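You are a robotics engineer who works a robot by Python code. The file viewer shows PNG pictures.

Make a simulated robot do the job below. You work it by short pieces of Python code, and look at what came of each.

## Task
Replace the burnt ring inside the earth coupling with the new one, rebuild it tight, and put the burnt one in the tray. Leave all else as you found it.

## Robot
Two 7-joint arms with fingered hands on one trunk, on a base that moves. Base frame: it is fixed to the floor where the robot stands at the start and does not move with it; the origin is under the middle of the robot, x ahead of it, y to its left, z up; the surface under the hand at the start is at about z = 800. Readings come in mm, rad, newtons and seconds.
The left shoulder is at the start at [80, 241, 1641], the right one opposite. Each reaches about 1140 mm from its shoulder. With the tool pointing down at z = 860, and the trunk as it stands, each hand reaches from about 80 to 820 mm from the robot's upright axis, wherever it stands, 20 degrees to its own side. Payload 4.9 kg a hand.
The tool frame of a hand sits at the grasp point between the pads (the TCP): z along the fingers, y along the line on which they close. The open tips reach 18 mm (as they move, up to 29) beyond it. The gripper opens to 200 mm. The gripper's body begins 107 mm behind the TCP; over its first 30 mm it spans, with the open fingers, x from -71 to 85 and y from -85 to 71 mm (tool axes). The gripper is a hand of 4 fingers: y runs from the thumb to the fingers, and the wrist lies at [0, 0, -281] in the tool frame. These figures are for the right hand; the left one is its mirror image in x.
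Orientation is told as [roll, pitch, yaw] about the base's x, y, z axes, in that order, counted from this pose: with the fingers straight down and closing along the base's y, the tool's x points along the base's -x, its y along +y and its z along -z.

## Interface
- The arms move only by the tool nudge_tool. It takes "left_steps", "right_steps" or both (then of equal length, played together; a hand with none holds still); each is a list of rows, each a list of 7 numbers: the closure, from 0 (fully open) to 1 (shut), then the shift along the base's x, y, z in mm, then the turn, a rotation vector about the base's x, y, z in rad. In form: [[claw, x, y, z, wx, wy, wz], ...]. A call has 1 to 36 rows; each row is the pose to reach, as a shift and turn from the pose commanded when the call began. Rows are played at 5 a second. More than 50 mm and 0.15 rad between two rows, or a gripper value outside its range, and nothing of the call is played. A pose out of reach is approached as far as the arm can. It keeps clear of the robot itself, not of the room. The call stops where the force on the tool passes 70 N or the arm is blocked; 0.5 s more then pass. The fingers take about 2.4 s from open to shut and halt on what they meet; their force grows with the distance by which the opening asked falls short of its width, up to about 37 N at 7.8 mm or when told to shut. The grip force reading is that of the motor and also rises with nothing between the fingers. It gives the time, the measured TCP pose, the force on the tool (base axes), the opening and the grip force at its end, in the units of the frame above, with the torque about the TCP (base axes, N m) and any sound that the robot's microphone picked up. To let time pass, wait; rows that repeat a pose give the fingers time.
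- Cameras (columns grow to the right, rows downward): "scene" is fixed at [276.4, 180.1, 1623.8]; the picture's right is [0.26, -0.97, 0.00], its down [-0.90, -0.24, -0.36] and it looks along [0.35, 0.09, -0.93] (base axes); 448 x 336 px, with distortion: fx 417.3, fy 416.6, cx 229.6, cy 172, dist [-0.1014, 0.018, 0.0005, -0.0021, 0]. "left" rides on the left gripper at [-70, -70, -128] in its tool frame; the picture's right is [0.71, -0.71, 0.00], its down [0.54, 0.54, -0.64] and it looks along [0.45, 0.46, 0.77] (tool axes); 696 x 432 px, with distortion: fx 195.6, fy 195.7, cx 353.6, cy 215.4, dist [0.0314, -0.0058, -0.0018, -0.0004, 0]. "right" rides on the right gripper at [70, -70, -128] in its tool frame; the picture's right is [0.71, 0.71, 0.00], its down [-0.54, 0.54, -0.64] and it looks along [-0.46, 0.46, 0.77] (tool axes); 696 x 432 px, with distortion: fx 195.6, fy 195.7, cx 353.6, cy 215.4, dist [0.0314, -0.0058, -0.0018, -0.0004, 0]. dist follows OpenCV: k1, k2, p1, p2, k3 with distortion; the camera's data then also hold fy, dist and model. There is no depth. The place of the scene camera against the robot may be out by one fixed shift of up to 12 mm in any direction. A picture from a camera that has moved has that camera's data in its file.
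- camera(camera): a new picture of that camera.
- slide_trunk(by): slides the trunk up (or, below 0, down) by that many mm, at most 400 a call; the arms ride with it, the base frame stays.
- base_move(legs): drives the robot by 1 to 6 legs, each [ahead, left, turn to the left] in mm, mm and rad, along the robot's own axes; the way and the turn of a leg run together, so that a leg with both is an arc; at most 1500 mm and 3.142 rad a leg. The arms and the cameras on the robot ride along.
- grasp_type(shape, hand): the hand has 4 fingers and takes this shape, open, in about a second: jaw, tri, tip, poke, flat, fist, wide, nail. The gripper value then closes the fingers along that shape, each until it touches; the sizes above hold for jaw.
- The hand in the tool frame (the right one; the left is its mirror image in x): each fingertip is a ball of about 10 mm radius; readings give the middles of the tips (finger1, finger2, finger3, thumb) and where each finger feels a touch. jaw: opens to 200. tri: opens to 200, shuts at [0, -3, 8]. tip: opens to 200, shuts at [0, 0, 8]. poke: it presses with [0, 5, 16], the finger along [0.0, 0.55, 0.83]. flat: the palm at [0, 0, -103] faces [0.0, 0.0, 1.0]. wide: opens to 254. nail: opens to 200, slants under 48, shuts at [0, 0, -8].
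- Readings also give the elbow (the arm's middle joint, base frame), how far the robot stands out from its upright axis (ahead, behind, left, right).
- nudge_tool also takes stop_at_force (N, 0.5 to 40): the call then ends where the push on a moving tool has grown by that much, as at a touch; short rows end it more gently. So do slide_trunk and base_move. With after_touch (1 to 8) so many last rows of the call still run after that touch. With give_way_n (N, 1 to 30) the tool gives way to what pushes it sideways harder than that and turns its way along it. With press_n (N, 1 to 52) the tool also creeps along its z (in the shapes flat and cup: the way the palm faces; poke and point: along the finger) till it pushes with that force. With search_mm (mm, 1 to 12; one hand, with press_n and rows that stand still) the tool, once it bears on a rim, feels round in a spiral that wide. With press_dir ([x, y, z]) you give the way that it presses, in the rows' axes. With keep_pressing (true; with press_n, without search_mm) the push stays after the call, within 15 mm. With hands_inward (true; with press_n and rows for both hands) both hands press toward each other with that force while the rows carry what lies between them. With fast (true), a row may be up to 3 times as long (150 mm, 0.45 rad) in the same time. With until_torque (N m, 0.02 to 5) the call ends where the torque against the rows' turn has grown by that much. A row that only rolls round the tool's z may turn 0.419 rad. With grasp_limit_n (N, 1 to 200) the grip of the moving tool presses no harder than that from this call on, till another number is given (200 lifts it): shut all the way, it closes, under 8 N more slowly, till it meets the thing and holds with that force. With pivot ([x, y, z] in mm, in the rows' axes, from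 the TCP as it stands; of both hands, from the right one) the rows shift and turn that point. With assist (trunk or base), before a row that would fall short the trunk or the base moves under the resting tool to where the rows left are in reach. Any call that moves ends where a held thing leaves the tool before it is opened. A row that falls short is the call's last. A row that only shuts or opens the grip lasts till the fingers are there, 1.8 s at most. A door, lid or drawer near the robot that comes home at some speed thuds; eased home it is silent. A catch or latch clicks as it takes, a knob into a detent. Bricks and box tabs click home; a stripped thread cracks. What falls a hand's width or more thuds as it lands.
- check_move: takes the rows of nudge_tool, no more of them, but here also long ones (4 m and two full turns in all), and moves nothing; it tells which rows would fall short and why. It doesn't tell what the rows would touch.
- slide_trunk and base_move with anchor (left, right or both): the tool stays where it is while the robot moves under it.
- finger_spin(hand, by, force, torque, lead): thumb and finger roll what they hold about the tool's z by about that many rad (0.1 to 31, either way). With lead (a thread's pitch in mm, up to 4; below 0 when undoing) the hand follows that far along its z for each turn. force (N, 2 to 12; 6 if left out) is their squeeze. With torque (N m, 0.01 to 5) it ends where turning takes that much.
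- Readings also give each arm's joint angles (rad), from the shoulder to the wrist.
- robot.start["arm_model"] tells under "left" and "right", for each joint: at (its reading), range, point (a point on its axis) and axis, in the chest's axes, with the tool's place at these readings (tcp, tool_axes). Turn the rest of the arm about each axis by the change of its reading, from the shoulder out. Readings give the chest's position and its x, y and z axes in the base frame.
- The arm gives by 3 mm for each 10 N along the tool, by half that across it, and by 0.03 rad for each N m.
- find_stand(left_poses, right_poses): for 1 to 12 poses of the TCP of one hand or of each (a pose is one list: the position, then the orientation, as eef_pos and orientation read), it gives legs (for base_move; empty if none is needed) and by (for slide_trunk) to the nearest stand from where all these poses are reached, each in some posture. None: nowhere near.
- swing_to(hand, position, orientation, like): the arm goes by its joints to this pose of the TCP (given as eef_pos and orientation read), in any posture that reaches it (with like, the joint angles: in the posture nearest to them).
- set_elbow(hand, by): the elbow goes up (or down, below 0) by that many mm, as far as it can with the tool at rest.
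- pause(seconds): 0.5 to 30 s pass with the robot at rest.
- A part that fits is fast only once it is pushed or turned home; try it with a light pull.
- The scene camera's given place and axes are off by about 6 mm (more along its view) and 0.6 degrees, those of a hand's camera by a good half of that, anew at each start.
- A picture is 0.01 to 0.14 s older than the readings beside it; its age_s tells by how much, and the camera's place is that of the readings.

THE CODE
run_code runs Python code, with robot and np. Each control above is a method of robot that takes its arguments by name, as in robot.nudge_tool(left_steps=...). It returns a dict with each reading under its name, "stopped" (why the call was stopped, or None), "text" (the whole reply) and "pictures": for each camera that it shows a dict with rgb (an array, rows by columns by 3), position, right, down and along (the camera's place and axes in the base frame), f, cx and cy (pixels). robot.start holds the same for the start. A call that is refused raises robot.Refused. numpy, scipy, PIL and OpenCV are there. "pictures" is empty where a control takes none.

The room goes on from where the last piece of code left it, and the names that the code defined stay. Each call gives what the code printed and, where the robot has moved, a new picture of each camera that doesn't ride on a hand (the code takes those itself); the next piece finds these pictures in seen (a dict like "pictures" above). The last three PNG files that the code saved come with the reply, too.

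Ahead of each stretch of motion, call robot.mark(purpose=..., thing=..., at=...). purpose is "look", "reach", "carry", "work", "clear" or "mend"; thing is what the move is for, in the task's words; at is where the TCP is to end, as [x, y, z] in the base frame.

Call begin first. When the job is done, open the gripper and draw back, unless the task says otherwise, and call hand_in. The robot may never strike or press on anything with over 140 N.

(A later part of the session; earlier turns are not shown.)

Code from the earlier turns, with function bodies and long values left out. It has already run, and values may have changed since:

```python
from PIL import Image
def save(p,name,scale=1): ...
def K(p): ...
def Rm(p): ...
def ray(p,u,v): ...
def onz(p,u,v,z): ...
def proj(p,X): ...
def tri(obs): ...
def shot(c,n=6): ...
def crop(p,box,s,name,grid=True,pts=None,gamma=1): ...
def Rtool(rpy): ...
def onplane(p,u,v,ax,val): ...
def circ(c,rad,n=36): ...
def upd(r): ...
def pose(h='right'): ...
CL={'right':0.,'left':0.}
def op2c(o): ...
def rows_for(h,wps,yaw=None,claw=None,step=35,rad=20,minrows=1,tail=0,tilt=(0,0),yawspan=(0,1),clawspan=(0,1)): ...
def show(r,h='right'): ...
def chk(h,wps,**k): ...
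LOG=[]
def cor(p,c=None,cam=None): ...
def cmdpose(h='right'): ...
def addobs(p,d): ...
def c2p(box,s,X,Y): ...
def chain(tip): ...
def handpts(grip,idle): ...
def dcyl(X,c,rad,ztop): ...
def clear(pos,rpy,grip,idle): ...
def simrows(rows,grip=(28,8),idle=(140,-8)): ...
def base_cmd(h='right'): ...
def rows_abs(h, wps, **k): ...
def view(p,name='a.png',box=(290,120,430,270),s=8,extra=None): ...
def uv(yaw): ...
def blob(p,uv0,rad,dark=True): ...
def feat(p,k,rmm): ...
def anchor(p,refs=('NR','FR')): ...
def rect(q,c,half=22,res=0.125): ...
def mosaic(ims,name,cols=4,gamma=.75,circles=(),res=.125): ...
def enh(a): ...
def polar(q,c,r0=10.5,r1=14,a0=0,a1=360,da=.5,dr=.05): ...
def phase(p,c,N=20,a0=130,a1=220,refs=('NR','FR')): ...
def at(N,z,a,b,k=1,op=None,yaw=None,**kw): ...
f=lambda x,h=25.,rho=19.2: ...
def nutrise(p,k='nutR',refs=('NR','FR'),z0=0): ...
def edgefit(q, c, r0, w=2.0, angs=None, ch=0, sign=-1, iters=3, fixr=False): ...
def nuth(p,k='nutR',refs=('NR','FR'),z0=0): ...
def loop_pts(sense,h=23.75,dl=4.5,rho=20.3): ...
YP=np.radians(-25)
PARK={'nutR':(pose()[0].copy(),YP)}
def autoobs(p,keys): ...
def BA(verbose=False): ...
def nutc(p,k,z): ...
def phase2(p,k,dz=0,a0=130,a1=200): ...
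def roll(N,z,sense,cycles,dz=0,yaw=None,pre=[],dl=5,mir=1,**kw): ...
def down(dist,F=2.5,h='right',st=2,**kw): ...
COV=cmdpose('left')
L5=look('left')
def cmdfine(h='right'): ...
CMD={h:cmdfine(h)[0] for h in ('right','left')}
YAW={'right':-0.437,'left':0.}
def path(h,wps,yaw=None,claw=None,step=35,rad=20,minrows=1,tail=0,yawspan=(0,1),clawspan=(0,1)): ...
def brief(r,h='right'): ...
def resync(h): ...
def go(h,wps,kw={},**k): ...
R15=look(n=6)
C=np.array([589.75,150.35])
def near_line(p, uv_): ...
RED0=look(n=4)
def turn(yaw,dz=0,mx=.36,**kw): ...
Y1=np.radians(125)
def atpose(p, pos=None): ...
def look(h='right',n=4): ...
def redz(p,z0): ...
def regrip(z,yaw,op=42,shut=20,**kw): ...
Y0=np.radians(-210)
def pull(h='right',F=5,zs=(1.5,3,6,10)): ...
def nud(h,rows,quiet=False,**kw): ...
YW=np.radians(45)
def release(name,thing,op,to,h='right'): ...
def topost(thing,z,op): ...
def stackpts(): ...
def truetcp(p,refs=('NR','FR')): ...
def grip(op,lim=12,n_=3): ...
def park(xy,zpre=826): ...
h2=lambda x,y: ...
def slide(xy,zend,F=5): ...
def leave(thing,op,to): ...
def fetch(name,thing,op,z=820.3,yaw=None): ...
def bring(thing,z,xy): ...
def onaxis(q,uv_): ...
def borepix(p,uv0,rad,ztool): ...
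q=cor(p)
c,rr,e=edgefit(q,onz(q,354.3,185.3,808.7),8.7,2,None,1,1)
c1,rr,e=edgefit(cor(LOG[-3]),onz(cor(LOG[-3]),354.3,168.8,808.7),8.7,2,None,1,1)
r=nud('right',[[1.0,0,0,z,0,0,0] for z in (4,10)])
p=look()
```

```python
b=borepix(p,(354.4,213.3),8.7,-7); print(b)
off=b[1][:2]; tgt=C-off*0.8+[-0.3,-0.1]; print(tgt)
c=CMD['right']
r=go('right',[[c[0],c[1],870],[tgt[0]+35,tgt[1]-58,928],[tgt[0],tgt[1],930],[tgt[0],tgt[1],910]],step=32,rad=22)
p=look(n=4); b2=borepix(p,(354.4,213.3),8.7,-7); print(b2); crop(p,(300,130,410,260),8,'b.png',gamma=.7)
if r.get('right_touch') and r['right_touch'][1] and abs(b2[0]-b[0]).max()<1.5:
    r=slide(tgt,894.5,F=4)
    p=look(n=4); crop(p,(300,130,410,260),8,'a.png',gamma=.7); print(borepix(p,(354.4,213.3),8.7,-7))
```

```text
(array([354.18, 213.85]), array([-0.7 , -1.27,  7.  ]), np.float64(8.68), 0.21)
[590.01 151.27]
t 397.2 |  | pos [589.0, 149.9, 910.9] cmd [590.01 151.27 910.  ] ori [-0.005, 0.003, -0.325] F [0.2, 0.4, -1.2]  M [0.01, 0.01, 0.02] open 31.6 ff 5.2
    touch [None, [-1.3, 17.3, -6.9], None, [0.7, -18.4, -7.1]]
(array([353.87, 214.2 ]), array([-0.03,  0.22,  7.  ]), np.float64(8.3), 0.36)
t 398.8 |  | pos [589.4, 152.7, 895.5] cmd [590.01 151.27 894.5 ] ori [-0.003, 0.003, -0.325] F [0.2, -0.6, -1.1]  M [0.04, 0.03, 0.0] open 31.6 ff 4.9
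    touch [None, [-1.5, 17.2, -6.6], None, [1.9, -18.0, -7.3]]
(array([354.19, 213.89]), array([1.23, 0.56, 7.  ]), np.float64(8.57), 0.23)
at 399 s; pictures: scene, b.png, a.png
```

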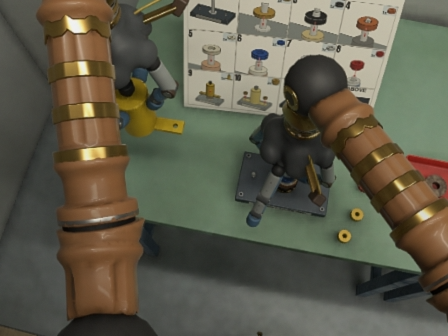

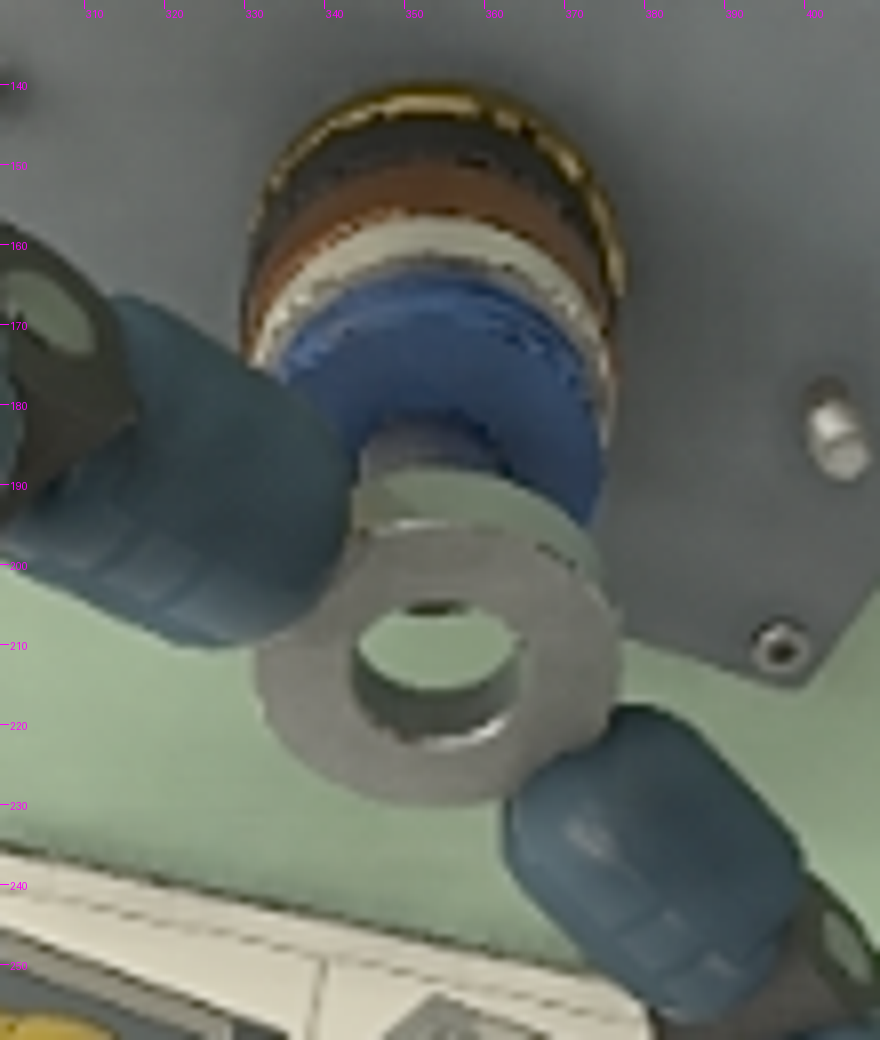

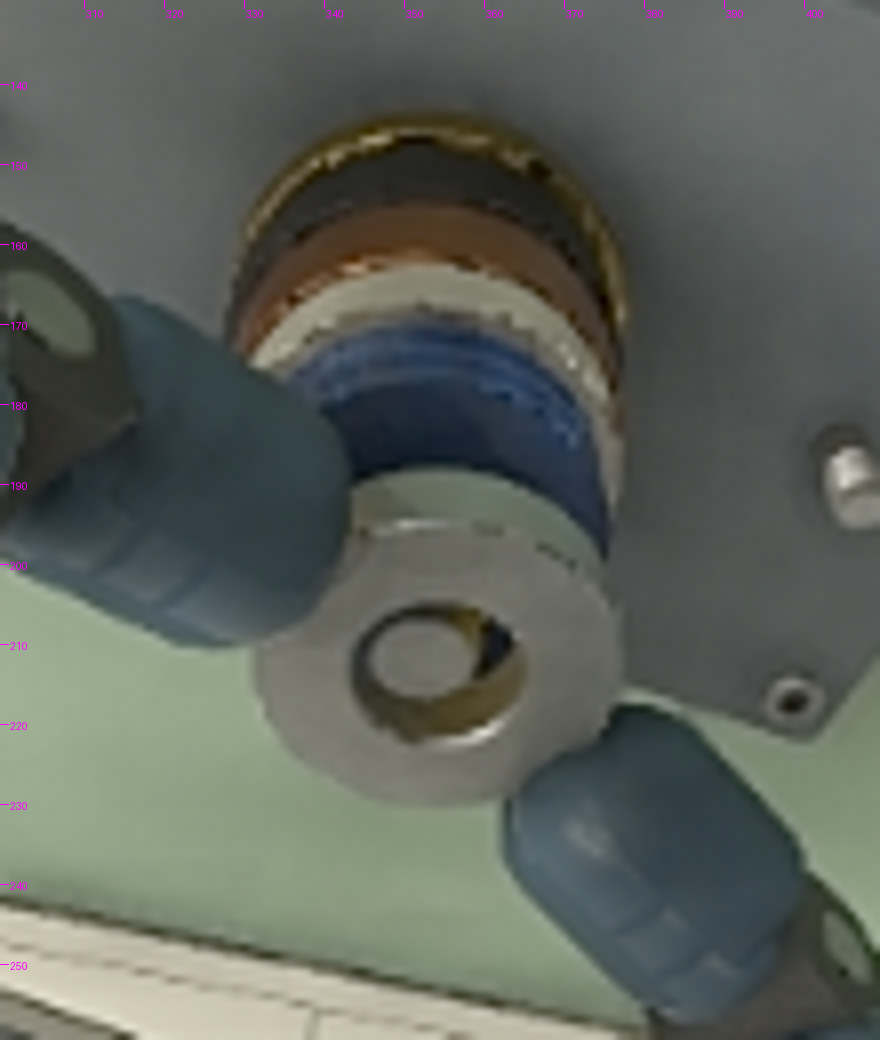

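```python
q=cor(p); zt=p['tcp'][2]+7
d=onz(q,*c2p((300,130),8,420,656),900.5)-onz(q,*c2p((300,130),8,438,674),zt); print(d)
r=nud('right',[[CL['right'],d[0],d[1],-1,0,0,0]],quiet=True)
r=slide(CMD['right'][:2].copy(),880,F=3.5)
p=look(n=4); crop(p,(300,130,410,260),8,'a.png',gamma=.7,pts=proj(cor(p),circ([C[0],C[1],890.3],18.2,30)))
```

```text
[ 0.2  -1.87 -2.  ]
t 400.9 | stopped in row 3 (right hand): the force on the tool changed by as much as was asked; the  | pos [590.9, 150.0, 882.5] cmd [590.21 149.4  882.2 ] ori [-0.003, 0.003, -0.325] F [0.5, 0.6, 0.9]  M [0.03, -0.04, 0.02] open 32.3 ff 4.9
    touch [None, [-0.2, 17.2, -7.9], None, [1.0, -18.0, -7.6]]
at 401 s; pictures: scene, a.png
```

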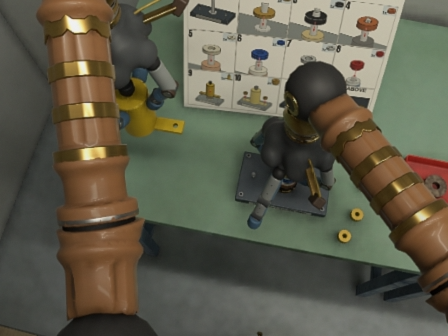

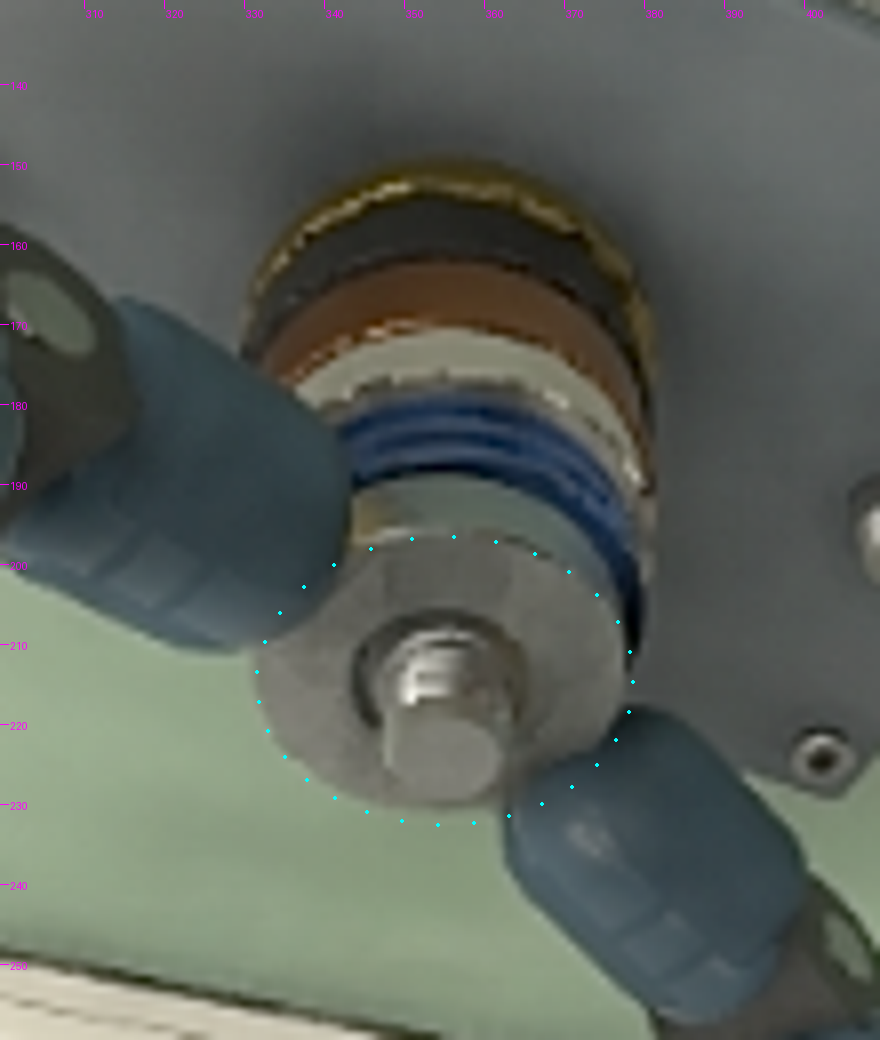

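```python
robot.mark(purpose="clear",thing="silver ring of the coupling",at=[590,150,935])
r=nud('right',[[op2c(46),0,0,0.5,0,0,0]]*2)
p=look(); crop(p,(300,130,410,260),6,'c.png',gamma=.7,pts=proj(cor(p),circ([C[0],C[1],890.3],18.2,30)))
Pr=PARK['red'][0]; c=CMD['right']
robot.mark(purpose="reach",thing="red nut of the coupling",at=[632,-18,820])
r=go('right',[[c[0],c[1],940],[Pr[0],Pr[1],925],[Pr[0],Pr[1],885]],yaw=YW,step=32,rad=22,yawspan=(.2,1))
r=upd(robot.grasp_type(shape='jaw',hand='right')); CL['right']=0
r=go('right',[[Pr[0],Pr[1],850]],claw=op2c(47),tail=3)
p=look(n=6); q=cor(p); c,rr,e=edgefit(q,[Pr[0],Pr[1],818.3],16.5,2.5,np.r_[30:150:2],[1,-1,0],-1,fixr=True); print(c,rr,e,c-p['tcp'])
crop(p,(300,130,410,260),6,'b.png',gamma=.7,pts=proj(q,circ(c,16.5,24)))
```

```text
t 402.6 |  | pos [590.2, 149.2, 883.2] cmd [590.21 149.4  882.7 ] ori [-0.003, 0.003, -0.325] F [0.0, -0.3, -0.4]  M [-0.03, -0.03, 0.02] open 47.9 ff 0.1
t 405.1 |  | pos [630.9, -18.6, 883.3] cmd [632. -18. 885.] ori [-0.004, 0.004, 0.784] F [-0.2, 0.3, 0.7]  M [0.03, 0.0, 0.01] open 47.9 ff 0.0
t 408.5 |  | pos [632.1, -18.2, 849.6] cmd [632. -18. 850.] ori [-0.005, 0.004, 0.777] F [0.2, 0.1, -0.5] [-0.04, -0.15, -0.09] M [-0.02, 0.01, -0.02] open 53.3 ff 0.0
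[633.67 -19.51 818.3 ] 16.5 0.12641286850950806 [  1.57  -1.31 -31.3 ]
at 409 s; pictures: scene, c.png, b.png
```

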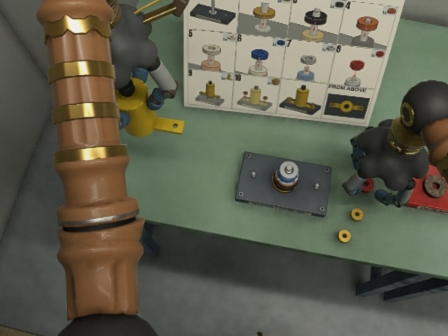

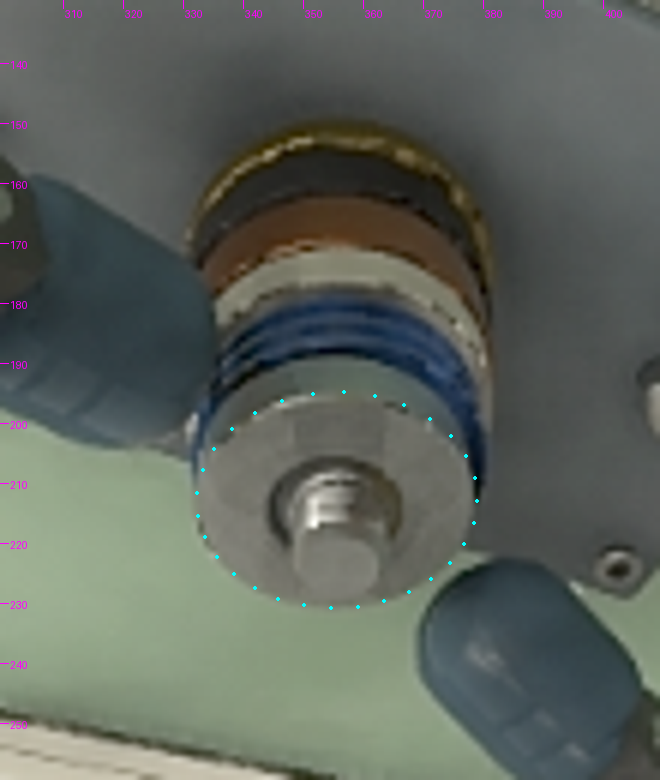

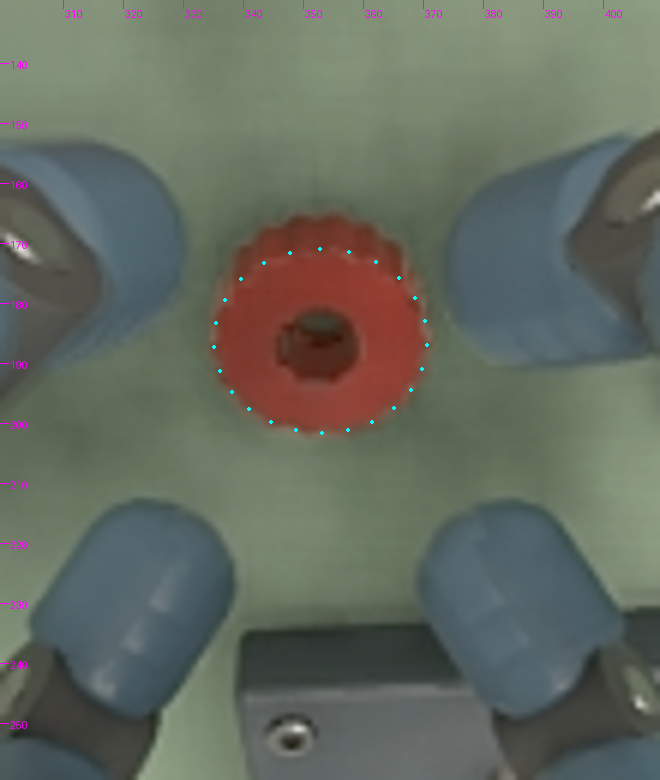

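```python
r=go('right',[[633,-18.8,820]],step=10,claw=op2c(44))
r=grip(20,lim=20)
p=look(); RB=borepix(p,(353.5,208),6.4,1.7); print(RB); crop(p,(300,130,410,260),6,'b.png',gamma=.7)
robot.mark(purpose="carry",thing="red nut of the coupling",at=[590,150,915])
c=CMD['right']
r=go('right',[[c[0],c[1],880],[605,90,945],[C[0],C[1],948],[C[0],C[1],924]],yaw=Y1,step=30,rad=25,yawspan=(.25,.9))
p=look(n=6); crop(p,(300,120,410,250),8,'a.png',gamma=.7); 
t,qa=truetcp(p,('FR','FL')); print(t)
c,rr,e=edgefit(qa,[C[0],C[1],t[2]-1.7],6.4,2.5,None,0,1); print(c-[*C,0],rr,e)
```

```text
t 410.0 |  | pos [632.5, -19.7, 819.6] cmd [633.  -18.8 820. ] ori [-0.004, 0.004, 0.777] F [0.0, -0.2, 0.5]  M [0.04, 0.0, 0.03] open 44.0 ff 0.1
t 411.1 |  | pos [632.4, -19.7, 819.6] cmd [633.  -18.8 820. ] ori [-0.004, 0.004, 0.777] F [0.0, -0.5, 0.0] [0.02, 0.1, 0.18] M [-0.01, 0.0, -0.02] open 31.7 ff 20.3
    touch [[16.5, -1.5, 7.7], [-0.4, 17.4, 7.0], [-16.6, -0.2, 6.7], [0.4, -15.8, 6.8]]
(array([354.87, 208.75]), array([ 0.36,  1.72, -1.7 ]), np.float64(6.5), 0.31)
t 414.6 |  | pos [590.3, 149.7, 922.4] cmd [589.75 150.35 924.  ] ori [-0.001, 0.004, 2.177] F [0.6, -1.2, -1.2]  M [0.03, -0.01, 0.03] open 31.6 ff 20.0
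    touch [[15.9, -0.8, 7.1], [0.4, 17.1, 7.1], [-16.7, 0.7, 7.0], [0.7, -16.0, 7.0]]
[590.36 149.73 922.17]
[ -1.47  -0.69 920.47] 6.444650596398994 0.14836917972686425
at 415 s; pictures: scene, b.png, a.png
```

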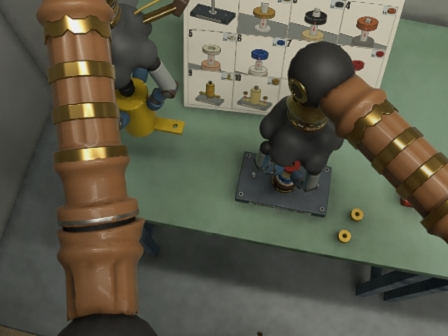

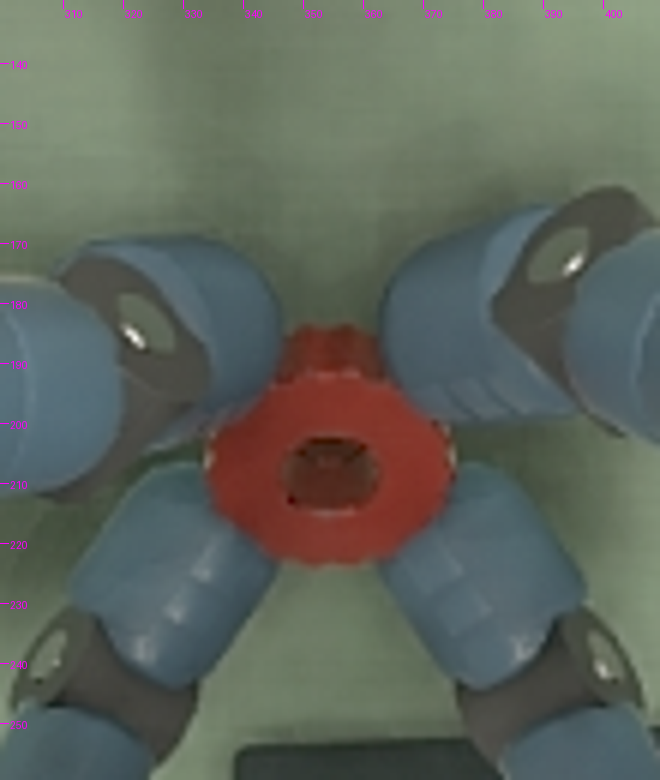

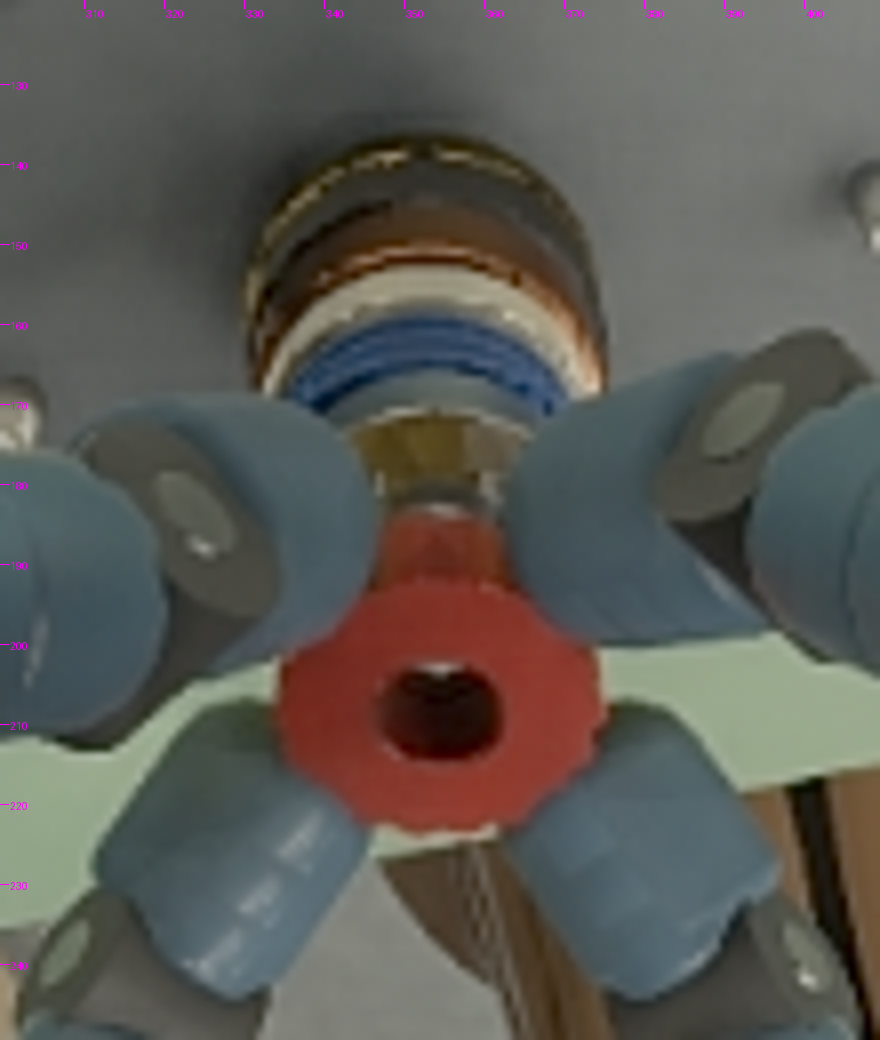

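```python
r=down(14,F=3.5)
p=look(); print(redz(p,914))
if r['right_eef_pos'][2]<918:
    robot.mark(purpose="work",thing="red nut of the coupling",at=[590,150,909])
    r=turn(Y0,mx=.3,press_n=4,until_torque=0.25)
    p=look(); print(redz(p,912),YAW); crop(p,(300,120,410,250),8,'a.png',gamma=.7)
```

```text
t 416.6 | stopped in row 7 (right hand): the force on the tool changed by as much as was asked; the  | pos [592.3, 150.0, 914.4] cmd [589.75 150.35 914.78] ori [-0.002, 0.004, 2.177] F [0.8, 1.9, 0.3]  M [0.01, -0.05, 0.0] open 31.3 ff 20.1
    touch [[15.5, -0.6, 6.9], [-0.5, 17.7, 7.1], [-16.7, 1.5, 6.6], [0.9, -16.4, 7.5]]
(913.7, array([-0.02, -0.11]), 6.47, ['FR', 'FL'])
t 421.9 |  | pos [589.2, 151.1, 913.0] cmd [589.75 150.35 911.35] ori [-0.002, -0.005, 2.615] F [0.9, 1.2, 4.0]  M [0.01, -0.02, -0.01] open 30.6 ff 20.1
    touch [[15.1, -1.2, 6.6], [-0.9, 17.0, 7.5], [-16.6, -0.4, 7.5], [0.7, -15.9, 6.9]]
(912.37, array([-0.02,  0.08]), 6.44, ['FR', 'FL']) {'right': np.float64(-3.668185307179586), 'left': 0.0}
at 422 s; pictures: scene, a.png
```

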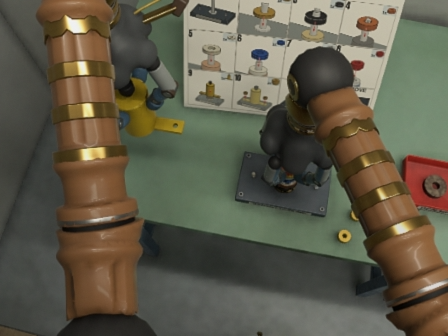

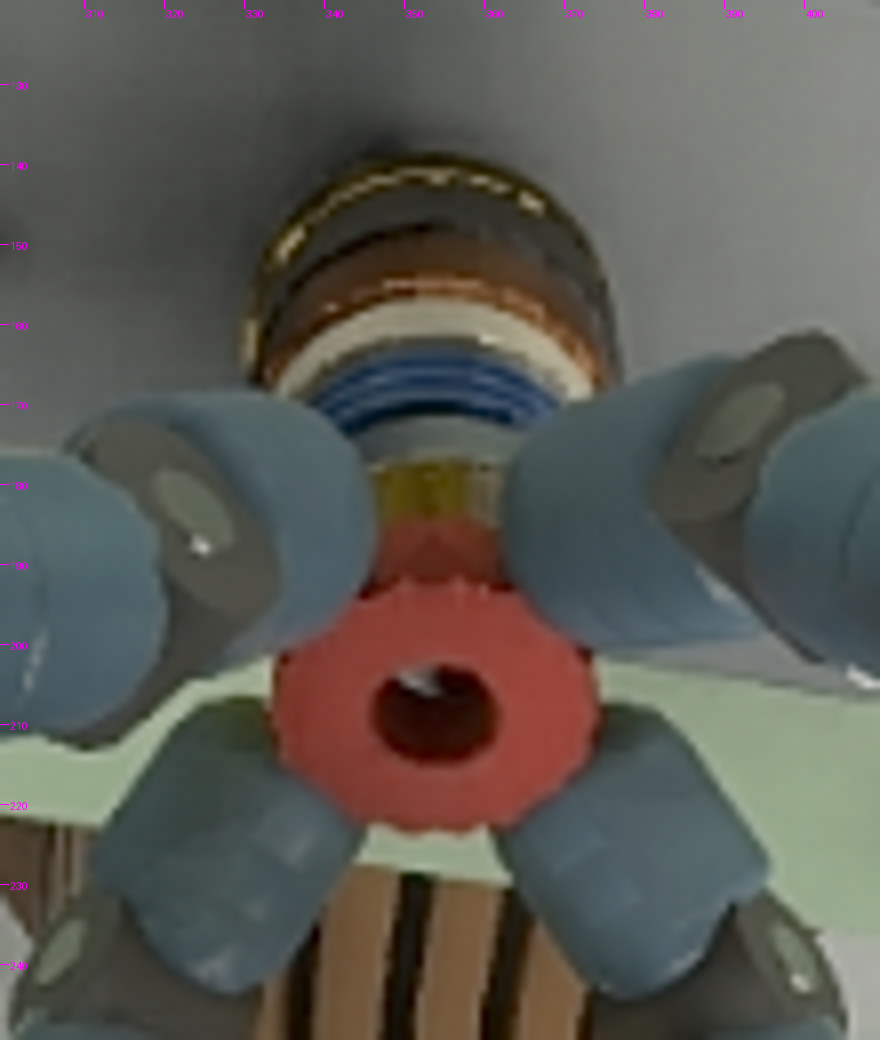

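```python
for i,z in enumerate((912,910.5,909)):
    r=regrip(z,Y1,grasp_limit_n=28)
    r=turn(Y0,mx=.3 if i<1 else .22,until_torque=0.15)
    p=look(); print(redz(p,z-1.5),np.degrees(YAW['right']))
    if r['stopped']: break
crop(p,(300,120,410,250),8,'a.png',gamma=.7)
```

```text
t 430.0 |  | pos [589.9, 150.9, 911.2] cmd [589.75 150.35 912.  ] ori [0.0, -0.003, 2.185] F [-2.8, 0.2, -4.0]  M [0.02, 0.06, 0.0] open 32.5 ff 28.0
    touch [[17.5, 2.3, 6.4], [-0.4, 17.5, 7.4], [-17.5, -1.5, 6.0], [-1.3, -16.4, 5.9]]
t 434.6 |  | pos [591.0, 150.4, 909.5] cmd [589.75 150.35 912.  ] ori [-0.003, -0.002, 2.614] F [-5.0, 0.8, -3.3]  M [0.05, 0.01, 0.04] open 32.2 ff 27.9
    touch [[15.7, 1.8, 6.2], [0.6, 15.7, 6.5], [-17.7, -1.4, 6.9], [-1.3, -16.0, 5.8]]
(910.87, array([-0.03,  0.12]), 6.41, ['FR', 'FL']) -210.00000000000003
t 442.8 |  | pos [590.3, 151.4, 909.6] cmd [589.75 150.35 910.5 ] ori [0.001, 0.002, 2.181] F [-0.2, -0.6, -1.7]  M [0.01, 0.04, 0.01] open 32.9 ff 19.5
    touch [[15.7, 0.2, 5.7], [0.3, 17.8, 7.2], [-15.5, -0.1, 5.5], [0.3, -15.6, 6.7]]
t 448.8 |  | pos [590.0, 150.7, 907.9] cmd [589.75 150.35 910.5 ] ori [-0.003, -0.003, 2.616] F [-0.3, 3.0, -3.9]  M [0.08, -0.01, 0.05] open 32.6 ff 28.5
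    touch [[16.1, 0.0, 5.5], [0.0, 16.9, 7.4], [-17.2, -1.1, 5.9], [-1.2, -17.3, 6.3]]
(909.33, array([ 0.08, -0.29]), 6.25, ['FR', 'FL']) -210.00000000000003
t 456.5 |  | pos [590.3, 150.2, 908.1] cmd [589.75 150.35 909.  ] ori [-0.002, 0.002, 2.184] F [-1.9, 0.7, -0.4]  M [-0.01, 0.01, -0.03] open 32.7 ff 20.5
    touch [[16.3, -0.1, 7.0], [-0.9, 18.2, 6.9], [-16.7, 1.0, 6.3], [0.7, -16.2, 5.1]]
t 458.6 | stopped in row 8 (right hand): the torque grew by the amount asked; the commanded pose is  | pos [589.5, 149.1, 908.1] cmd [589.75 150.35 907.3 ] ori [-0.001, 0.004, 0.85] F [-5.4, -2.7, 0.9]  M [0.07, -0.04, -0.03] open 32.4 ff 28.0
    touch [[15.2, -1.8, 6.8], [0.2, 17.8, 6.3], [-17.9, 3.5, 7.4], [-0.8, -15.9, 5.8]]
(907.93, array([0.22, 0.02]), 6.56, ['NR', 'FR']) 48.70141258611997
at 459 s; pictures: scene, a.png
```

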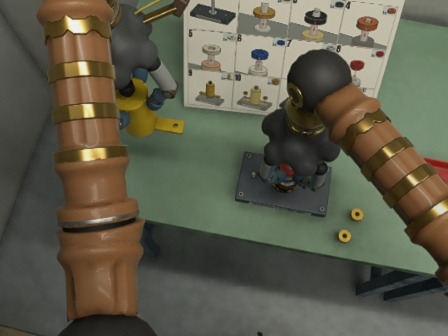

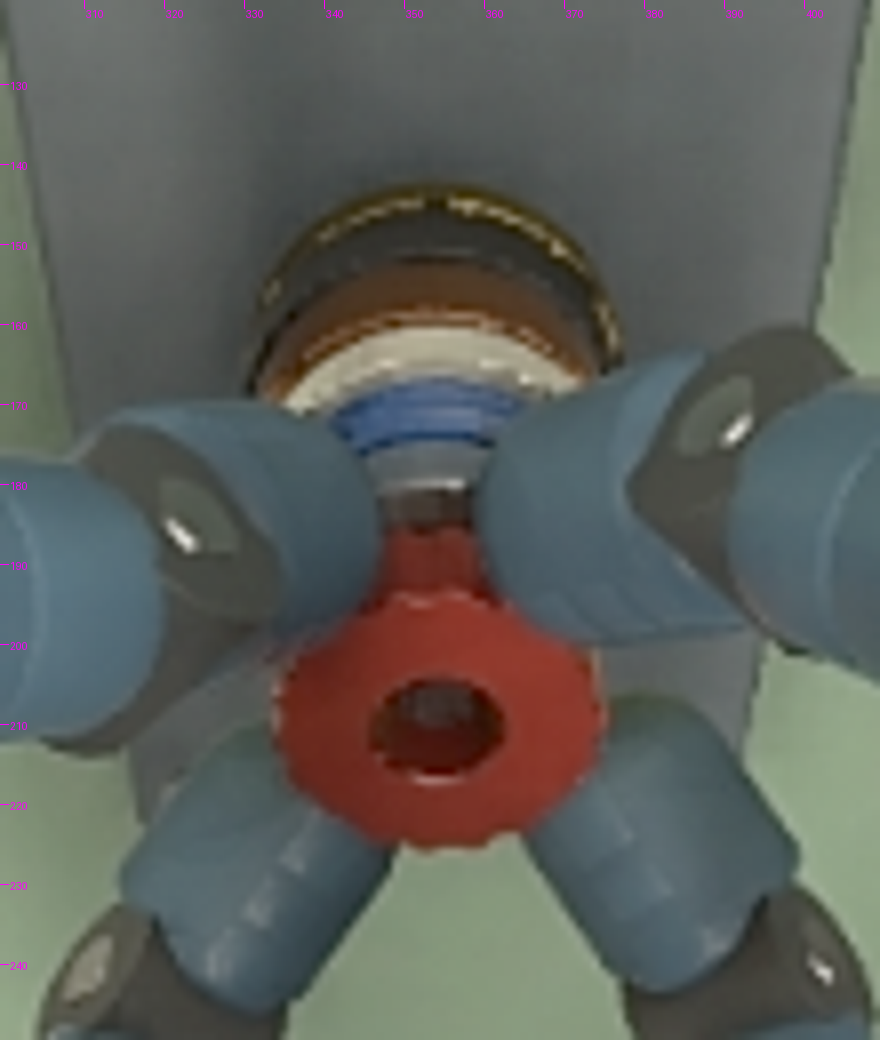

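```python
def redphase(p):
    q=cor(p); c,rr,e=edgefit(q,[C[0],C[1],908],6.4,2.5,None,0,1); az=np.degrees(np.arctan2(*(q['position'][:2]-C)[::-1]))
    out=[]
    Pm,A,Rr=polar(q,c,15.2,17.2,az+180-28,az+180+28)
    Pm2,A2,_=polar(q,c,15.2,17.2,az+62,az+118); Pm3,A3,_=polar(q,c,15.2,17.2,az-118,az-62)
    z=0
    for P_,A_ in ((Pm,A),(Pm2,A2),(Pm3,A3)):
        s=(P_[...,0]-P_[...,1]).mean(0); s=s-np.polyval(np.polyfit(A_-A_.mean(),s,2),A_-A_.mean()); w=np.hanning(len(s))
        z+=(s*w*np.exp(-1j*18*np.radians(A_))).sum()/w.sum()
    return round(float(abs(z)),2),round(float((-np.degrees(np.angle(z))/18)%20),1)
print('orig',redphase(RED0),redphase(R15),'now',redphase(p))
for i in range(8):
    r=nud('right',[[CL['right'],0,0,0,0,0,-0.05]],quiet=True)
    p=look(n=2); print(round(np.degrees(YAW['right']),1),round(np.degrees(r['right_orientation'][2]),1),r['right_moment'],r['right_finger_force'],redphase(p),r['stopped'],[k for k in r if 'sound' in k or 'hear' in k])
    if r['right_moment'][2]>0.3: break
```

```text
orig (8.0, 6.4) (4.6, 5.9) now (7.04, 7.9)
45.8 46.7 [0.06, -0.04, 0.23] 27.9 (7.95, 7.8) None []
43.0 43.9 [-0.05, 0.02, 0.35] 28.6 (9.93, 5.3) None []
at 460 s; pictures: scene
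```

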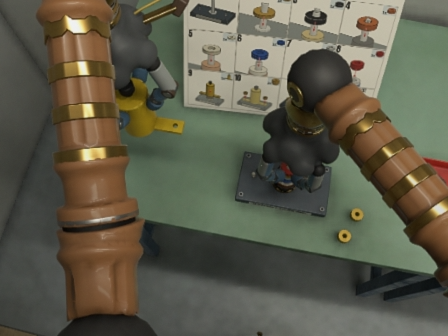

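```python
robot.mark(purpose="clear",thing="red nut of the coupling",at=[560,-60,905])
r=nud('right',[[op2c(46),0,0,0.5,0,0,0.03]]*2)
p=look(n=6); print(redz(p,908),redphase(p)); crop(p,(300,120,410,250),8,'a.png',gamma=.7)
c=CMD['right']
r=go('right',[[c[0],c[1],945],[562,-50,925],[562,-50,905]],yaw=YP,step=32,rad=22,yawspan=(.2,1))
S7=shot('scene',8); S7['cam']='scene'; crop(S7,(225,135,345,225),10,'b.png',gamma=.8)
CMD['left']=cmdfine('left')[0]; print(CMD['left'],COV)
L6=look('left',n=6)
Image.fromarray(np.hstack([L5['rgb'][60:260,280:430],L6['rgb'][60:260,280:430]])).resize((1200,800),Image.BICUBIC).save('c.png')
```

```text
t 462.1 |  | pos [590.7, 149.9, 907.3] cmd [589.75 150.35 907.8 ] ori [-0.002, 0.004, 0.788] F [-0.5, 0.3, 0.1]  M [0.03, 0.01, -0.03] open 47.3 ff 0.0
(907.8, array([0.27, 0.  ]), 6.34, ['NR', 'FR']) (8.13, 18.9)
t 465.3 |  | pos [563.5, -49.6, 905.3] cmd [562. -50. 905.] ori [-0.002, 0.001, -0.423] F [-0.1, -0.3, 0.2]  M [0.01, -0.02, 0.01] open 47.9 ff 0.0
[ 574.71  430.02 1061.68] [589.74 149.29 911.95]
at 465 s; pictures: scene, a.png, b.png, c.png
```

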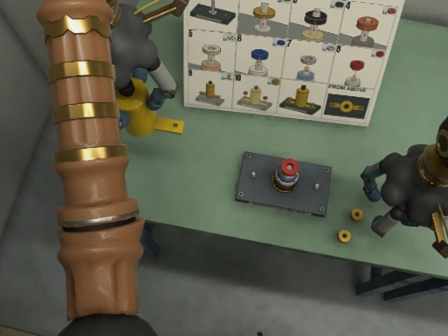

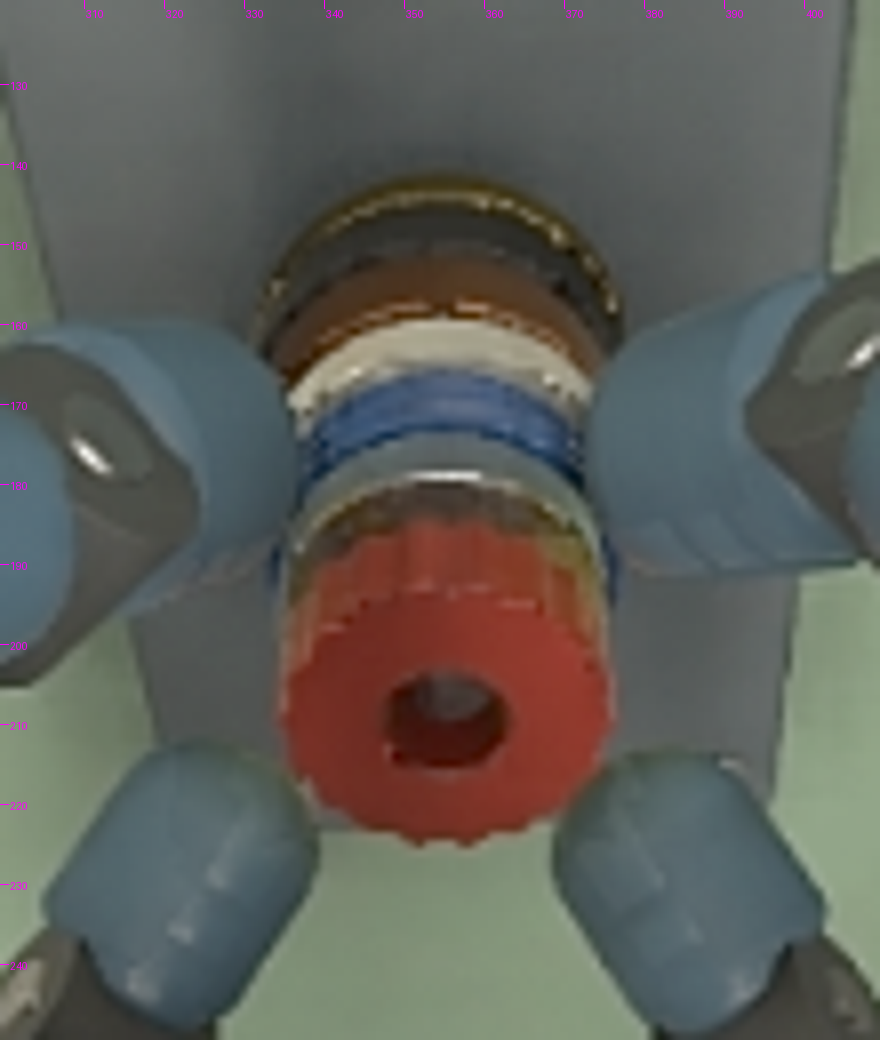

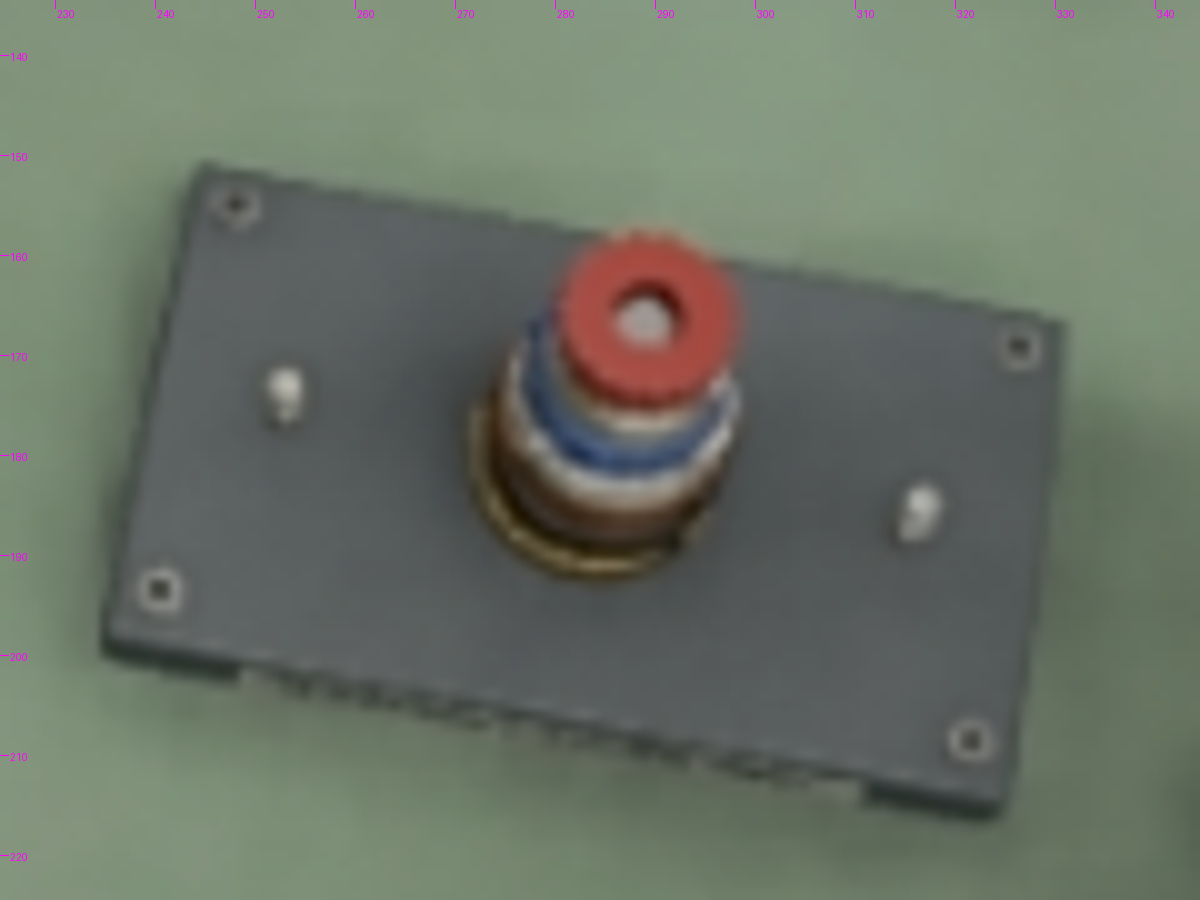

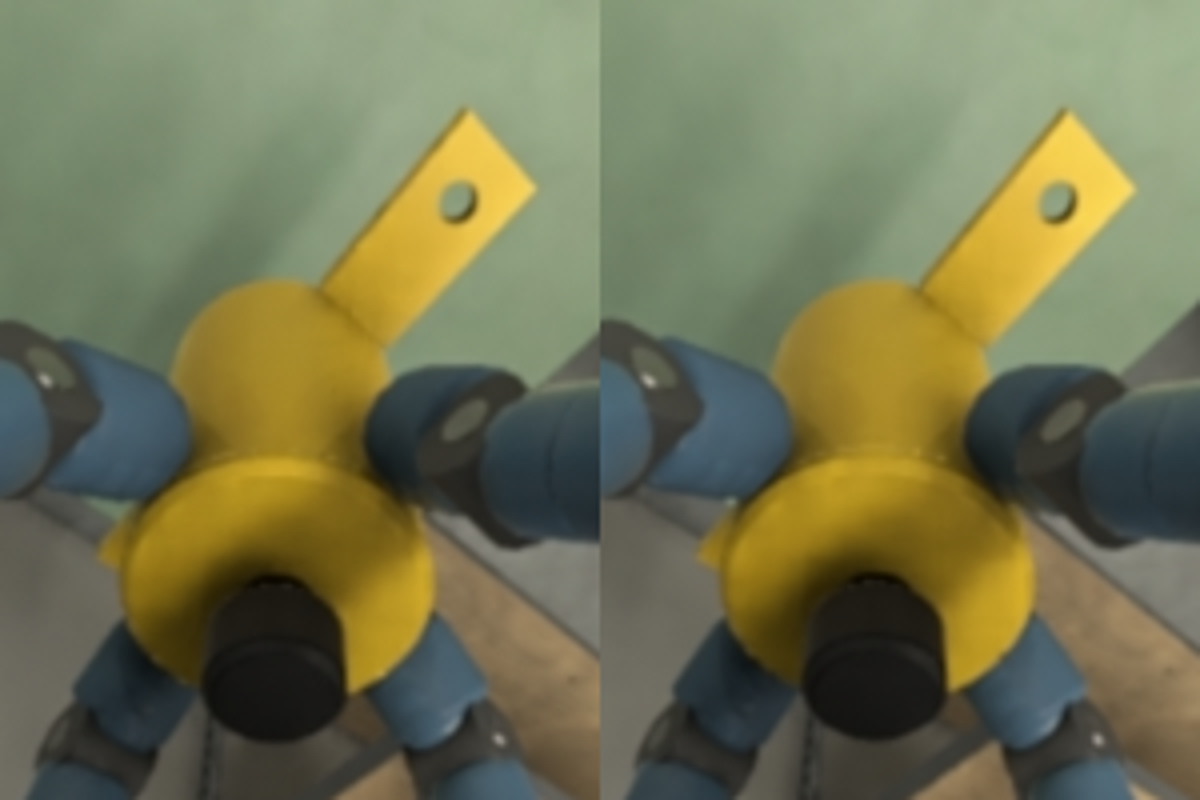

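```python
rs=[q for q in LOG if q['cam']=='right'][-4:]
ims=[]
for q_ in rs:
    q=cor(q_); c,rr,e=edgefit(q,[C[0],C[1],908],6.4,2.5,None,0,1); ims.append(rect(q,c,half=21,res=.12))
mosaic(ims,'a.png',gamma=.6,res=.12)
```

```text
at 465 s; pictures: a.png
```

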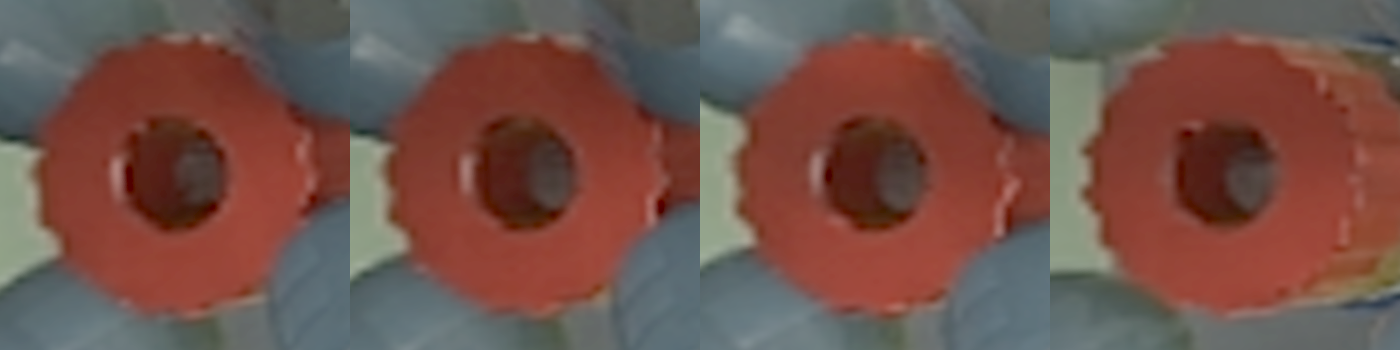

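```python
def redphase(p):
    q=cor(p); c,rr,e=edgefit(q,[C[0],C[1],908],6.4,2.5,None,0,1); az=np.degrees(np.arctan2(*(q['position'][:2]-C)[::-1]))
    Pm,A,Rr=polar(q,c,15.4,17.6,az+180-24,az+180+24)
    s=(Pm[...,0]-Pm[...,1]).mean(0); A0=A-A.mean()
    M=np.c_[np.cos(18*np.radians(A)),np.sin(18*np.radians(A)),np.ones_like(A),A0,A0**2]; k=np.linalg.lstsq(M,s,rcond=None)[0]
    return round(float(np.hypot(k[0],k[1])),1),round(float(np.degrees(np.arctan2(k[1],k[0]))/18%20),1)
print([redphase(q_) for q_ in rs],'orig',redphase(RED0))
robot.mark(purpose="work",thing="red nut of the coupling",at=[590,150,909])
c=CMD['right']
r=go('right',[[c[0],c[1],935],[C[0],C[1],948],[C[0],C[1],908.5]],step=30,rad=22)
p=look(); print('free',redphase(p),truetcp(p,('NR','NL'))[0])
r=grip(20,lim=24,n_=4)
p=look(); print('gripped',redphase(p))
for i in range(7):
    r=nud('right',[[CL['right'],0,0,0,0,0,-0.035]]*2,quiet=True)
    p=look(n=3); print(round(np.degrees(YAW['right']),1),round(np.degrees(r['right_orientation'][2]),1),r['right_moment'],r['right_contact_force'],r['right_finger_force'],redphase(p),r['stopped'])
    if r['right_moment'][2]>0.3: break
```

```text
[(4.8, 8.7), (5.3, 7.7), (6.4, 4.8), (7.2, 18.9)] orig (6.5, 5.4)
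t 468.0 |  | pos [591.5, 152.6, 907.1] cmd [589.75 150.35 908.5 ] ori [-0.002, 0.001, -0.423] F [-0.7, -0.1, 0.3]  M [0.01, 0.01, -0.01] open 47.9 ff 0.2
free (8.2, 18.2) [592.35 152.65 906.56]
t 469.5 |  | pos [590.8, 151.3, 904.9] cmd [589.75 150.35 908.5 ] ori [-0.005, 0.001, -0.42] F [-2.3, -0.8, 0.2] [-1.26, -0.94, 0.22] M [-0.07, 0.08, 0.04] open 34.9 ff 24.2
    touch [[17.6, 0.2, 6.4], [0.2, 16.7, 6.1], [-14.7, -0.7, 5.7], [1.2, -17.5, 5.7]]
gripped (8.1, 19.3)
-27.0 -26.2 [-0.03, 0.04, 0.14] [-1.6, -2.5, -1.5] 24.1 (8.4, 19.1) None
-29.0 -28.4 [-0.05, 0.05, 0.2] [1.7, -2.7, 0.1] 24.0 (8.5, 19.2) None
-31.0 -29.9 [-0.02, 0.02, 0.27] [2.2, -2.0, -0.5] 23.8 (7.8, 19.3) None
-33.0 -31.9 [0.01, -0.04, 0.3] [3.2, -1.1, -1.3] 24.2 (6.9, 19.3) None
-35.0 -33.9 [-0.04, 0.0, 0.38] [1.0, -1.9, 0.1] 24.1 (8.6, 0.0) None
at 472 s; pictures: scene
```

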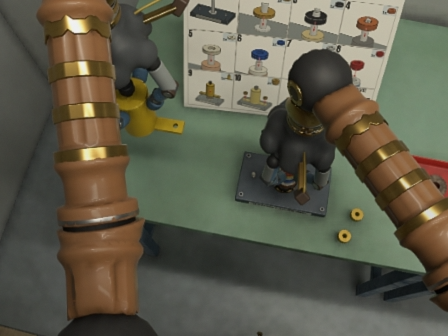

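```python
robot.mark(purpose="clear",thing="red nut of the earth coupling",at=[562,-50,905])
rows=[[CL['right'],0,0,0,0,0,0.065],[CL['right'],0,0,0,0,0,0.13],[op2c(48),0,0,0,0,0,0.13],[op2c(48),0,0,0,0,0,0.13]]
r=nud('right',rows); print(r['right_fingertips'])
p=look('right'); crop(p,(250,100,470,300),4,'a.png')
```

```text
t 474.1 |  | pos [591.3, 151.2, 906.1] cmd [589.75 150.35 908.5 ] ori [-0.003, 0.0, -0.471] F [-0.4, -0.1, -0.4] [0.3, 0.2, 0.15] M [-0.02, -0.01, -0.01] open 48.6 ff 0.1
[[32.6, -0.2, 7.9], [0.0, 33.5, 7.8], [-33.2, -0.1, 7.8], [0.5, -33.4, 7.6]]
at 474 s; pictures: scene, a.png
```

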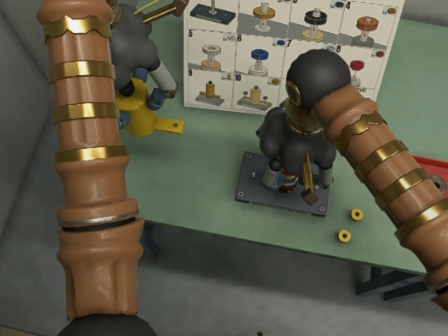

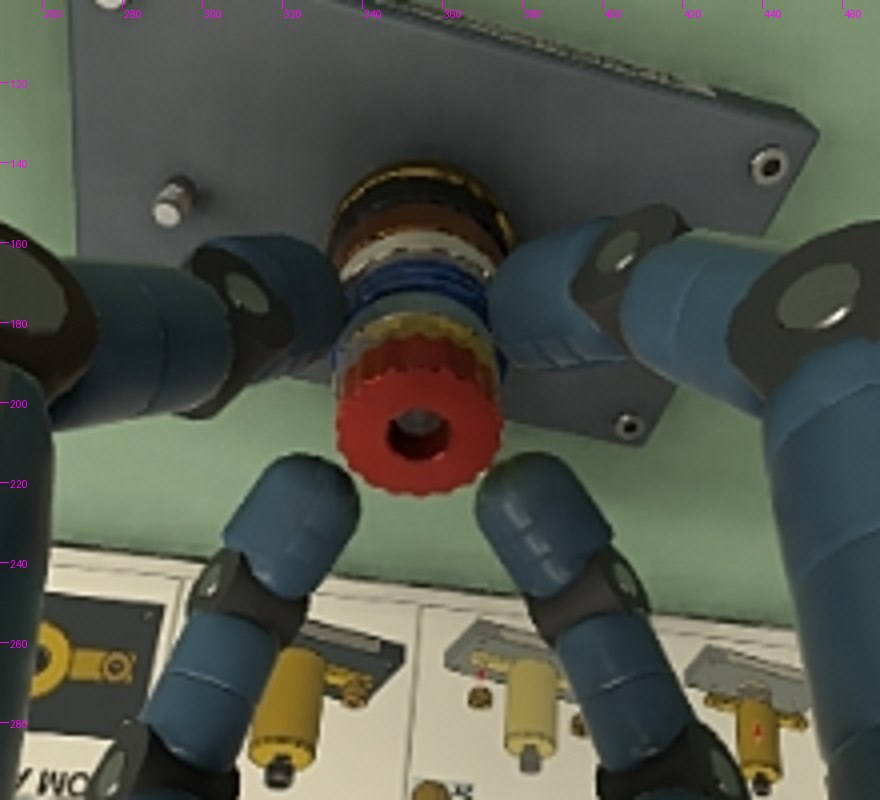

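```python
YP=np.radians(-25)
r=go('right',[[589.75,150.35,952],[562,-50,935]],yaw=YP,rad=18)
ps=shot('scene'); crop(ps,(200,100,440,300),4,'a.png')
p=look('right'); save(p,'b.png',1.5)
print(r['right_eef_pos'])
```

```text
t 476.5 |  | pos [563.6, -49.8, 934.2] cmd [562. -50. 935.] ori [0.0, 0.003, -0.424] F [-0.2, -0.5, -0.5]  M [-0.05, 0.0, 0.04] open 48.7 ff 0.0
[563.6, -49.8, 934.2]
at 477 s; pictures: scene, a.png, b.png
```

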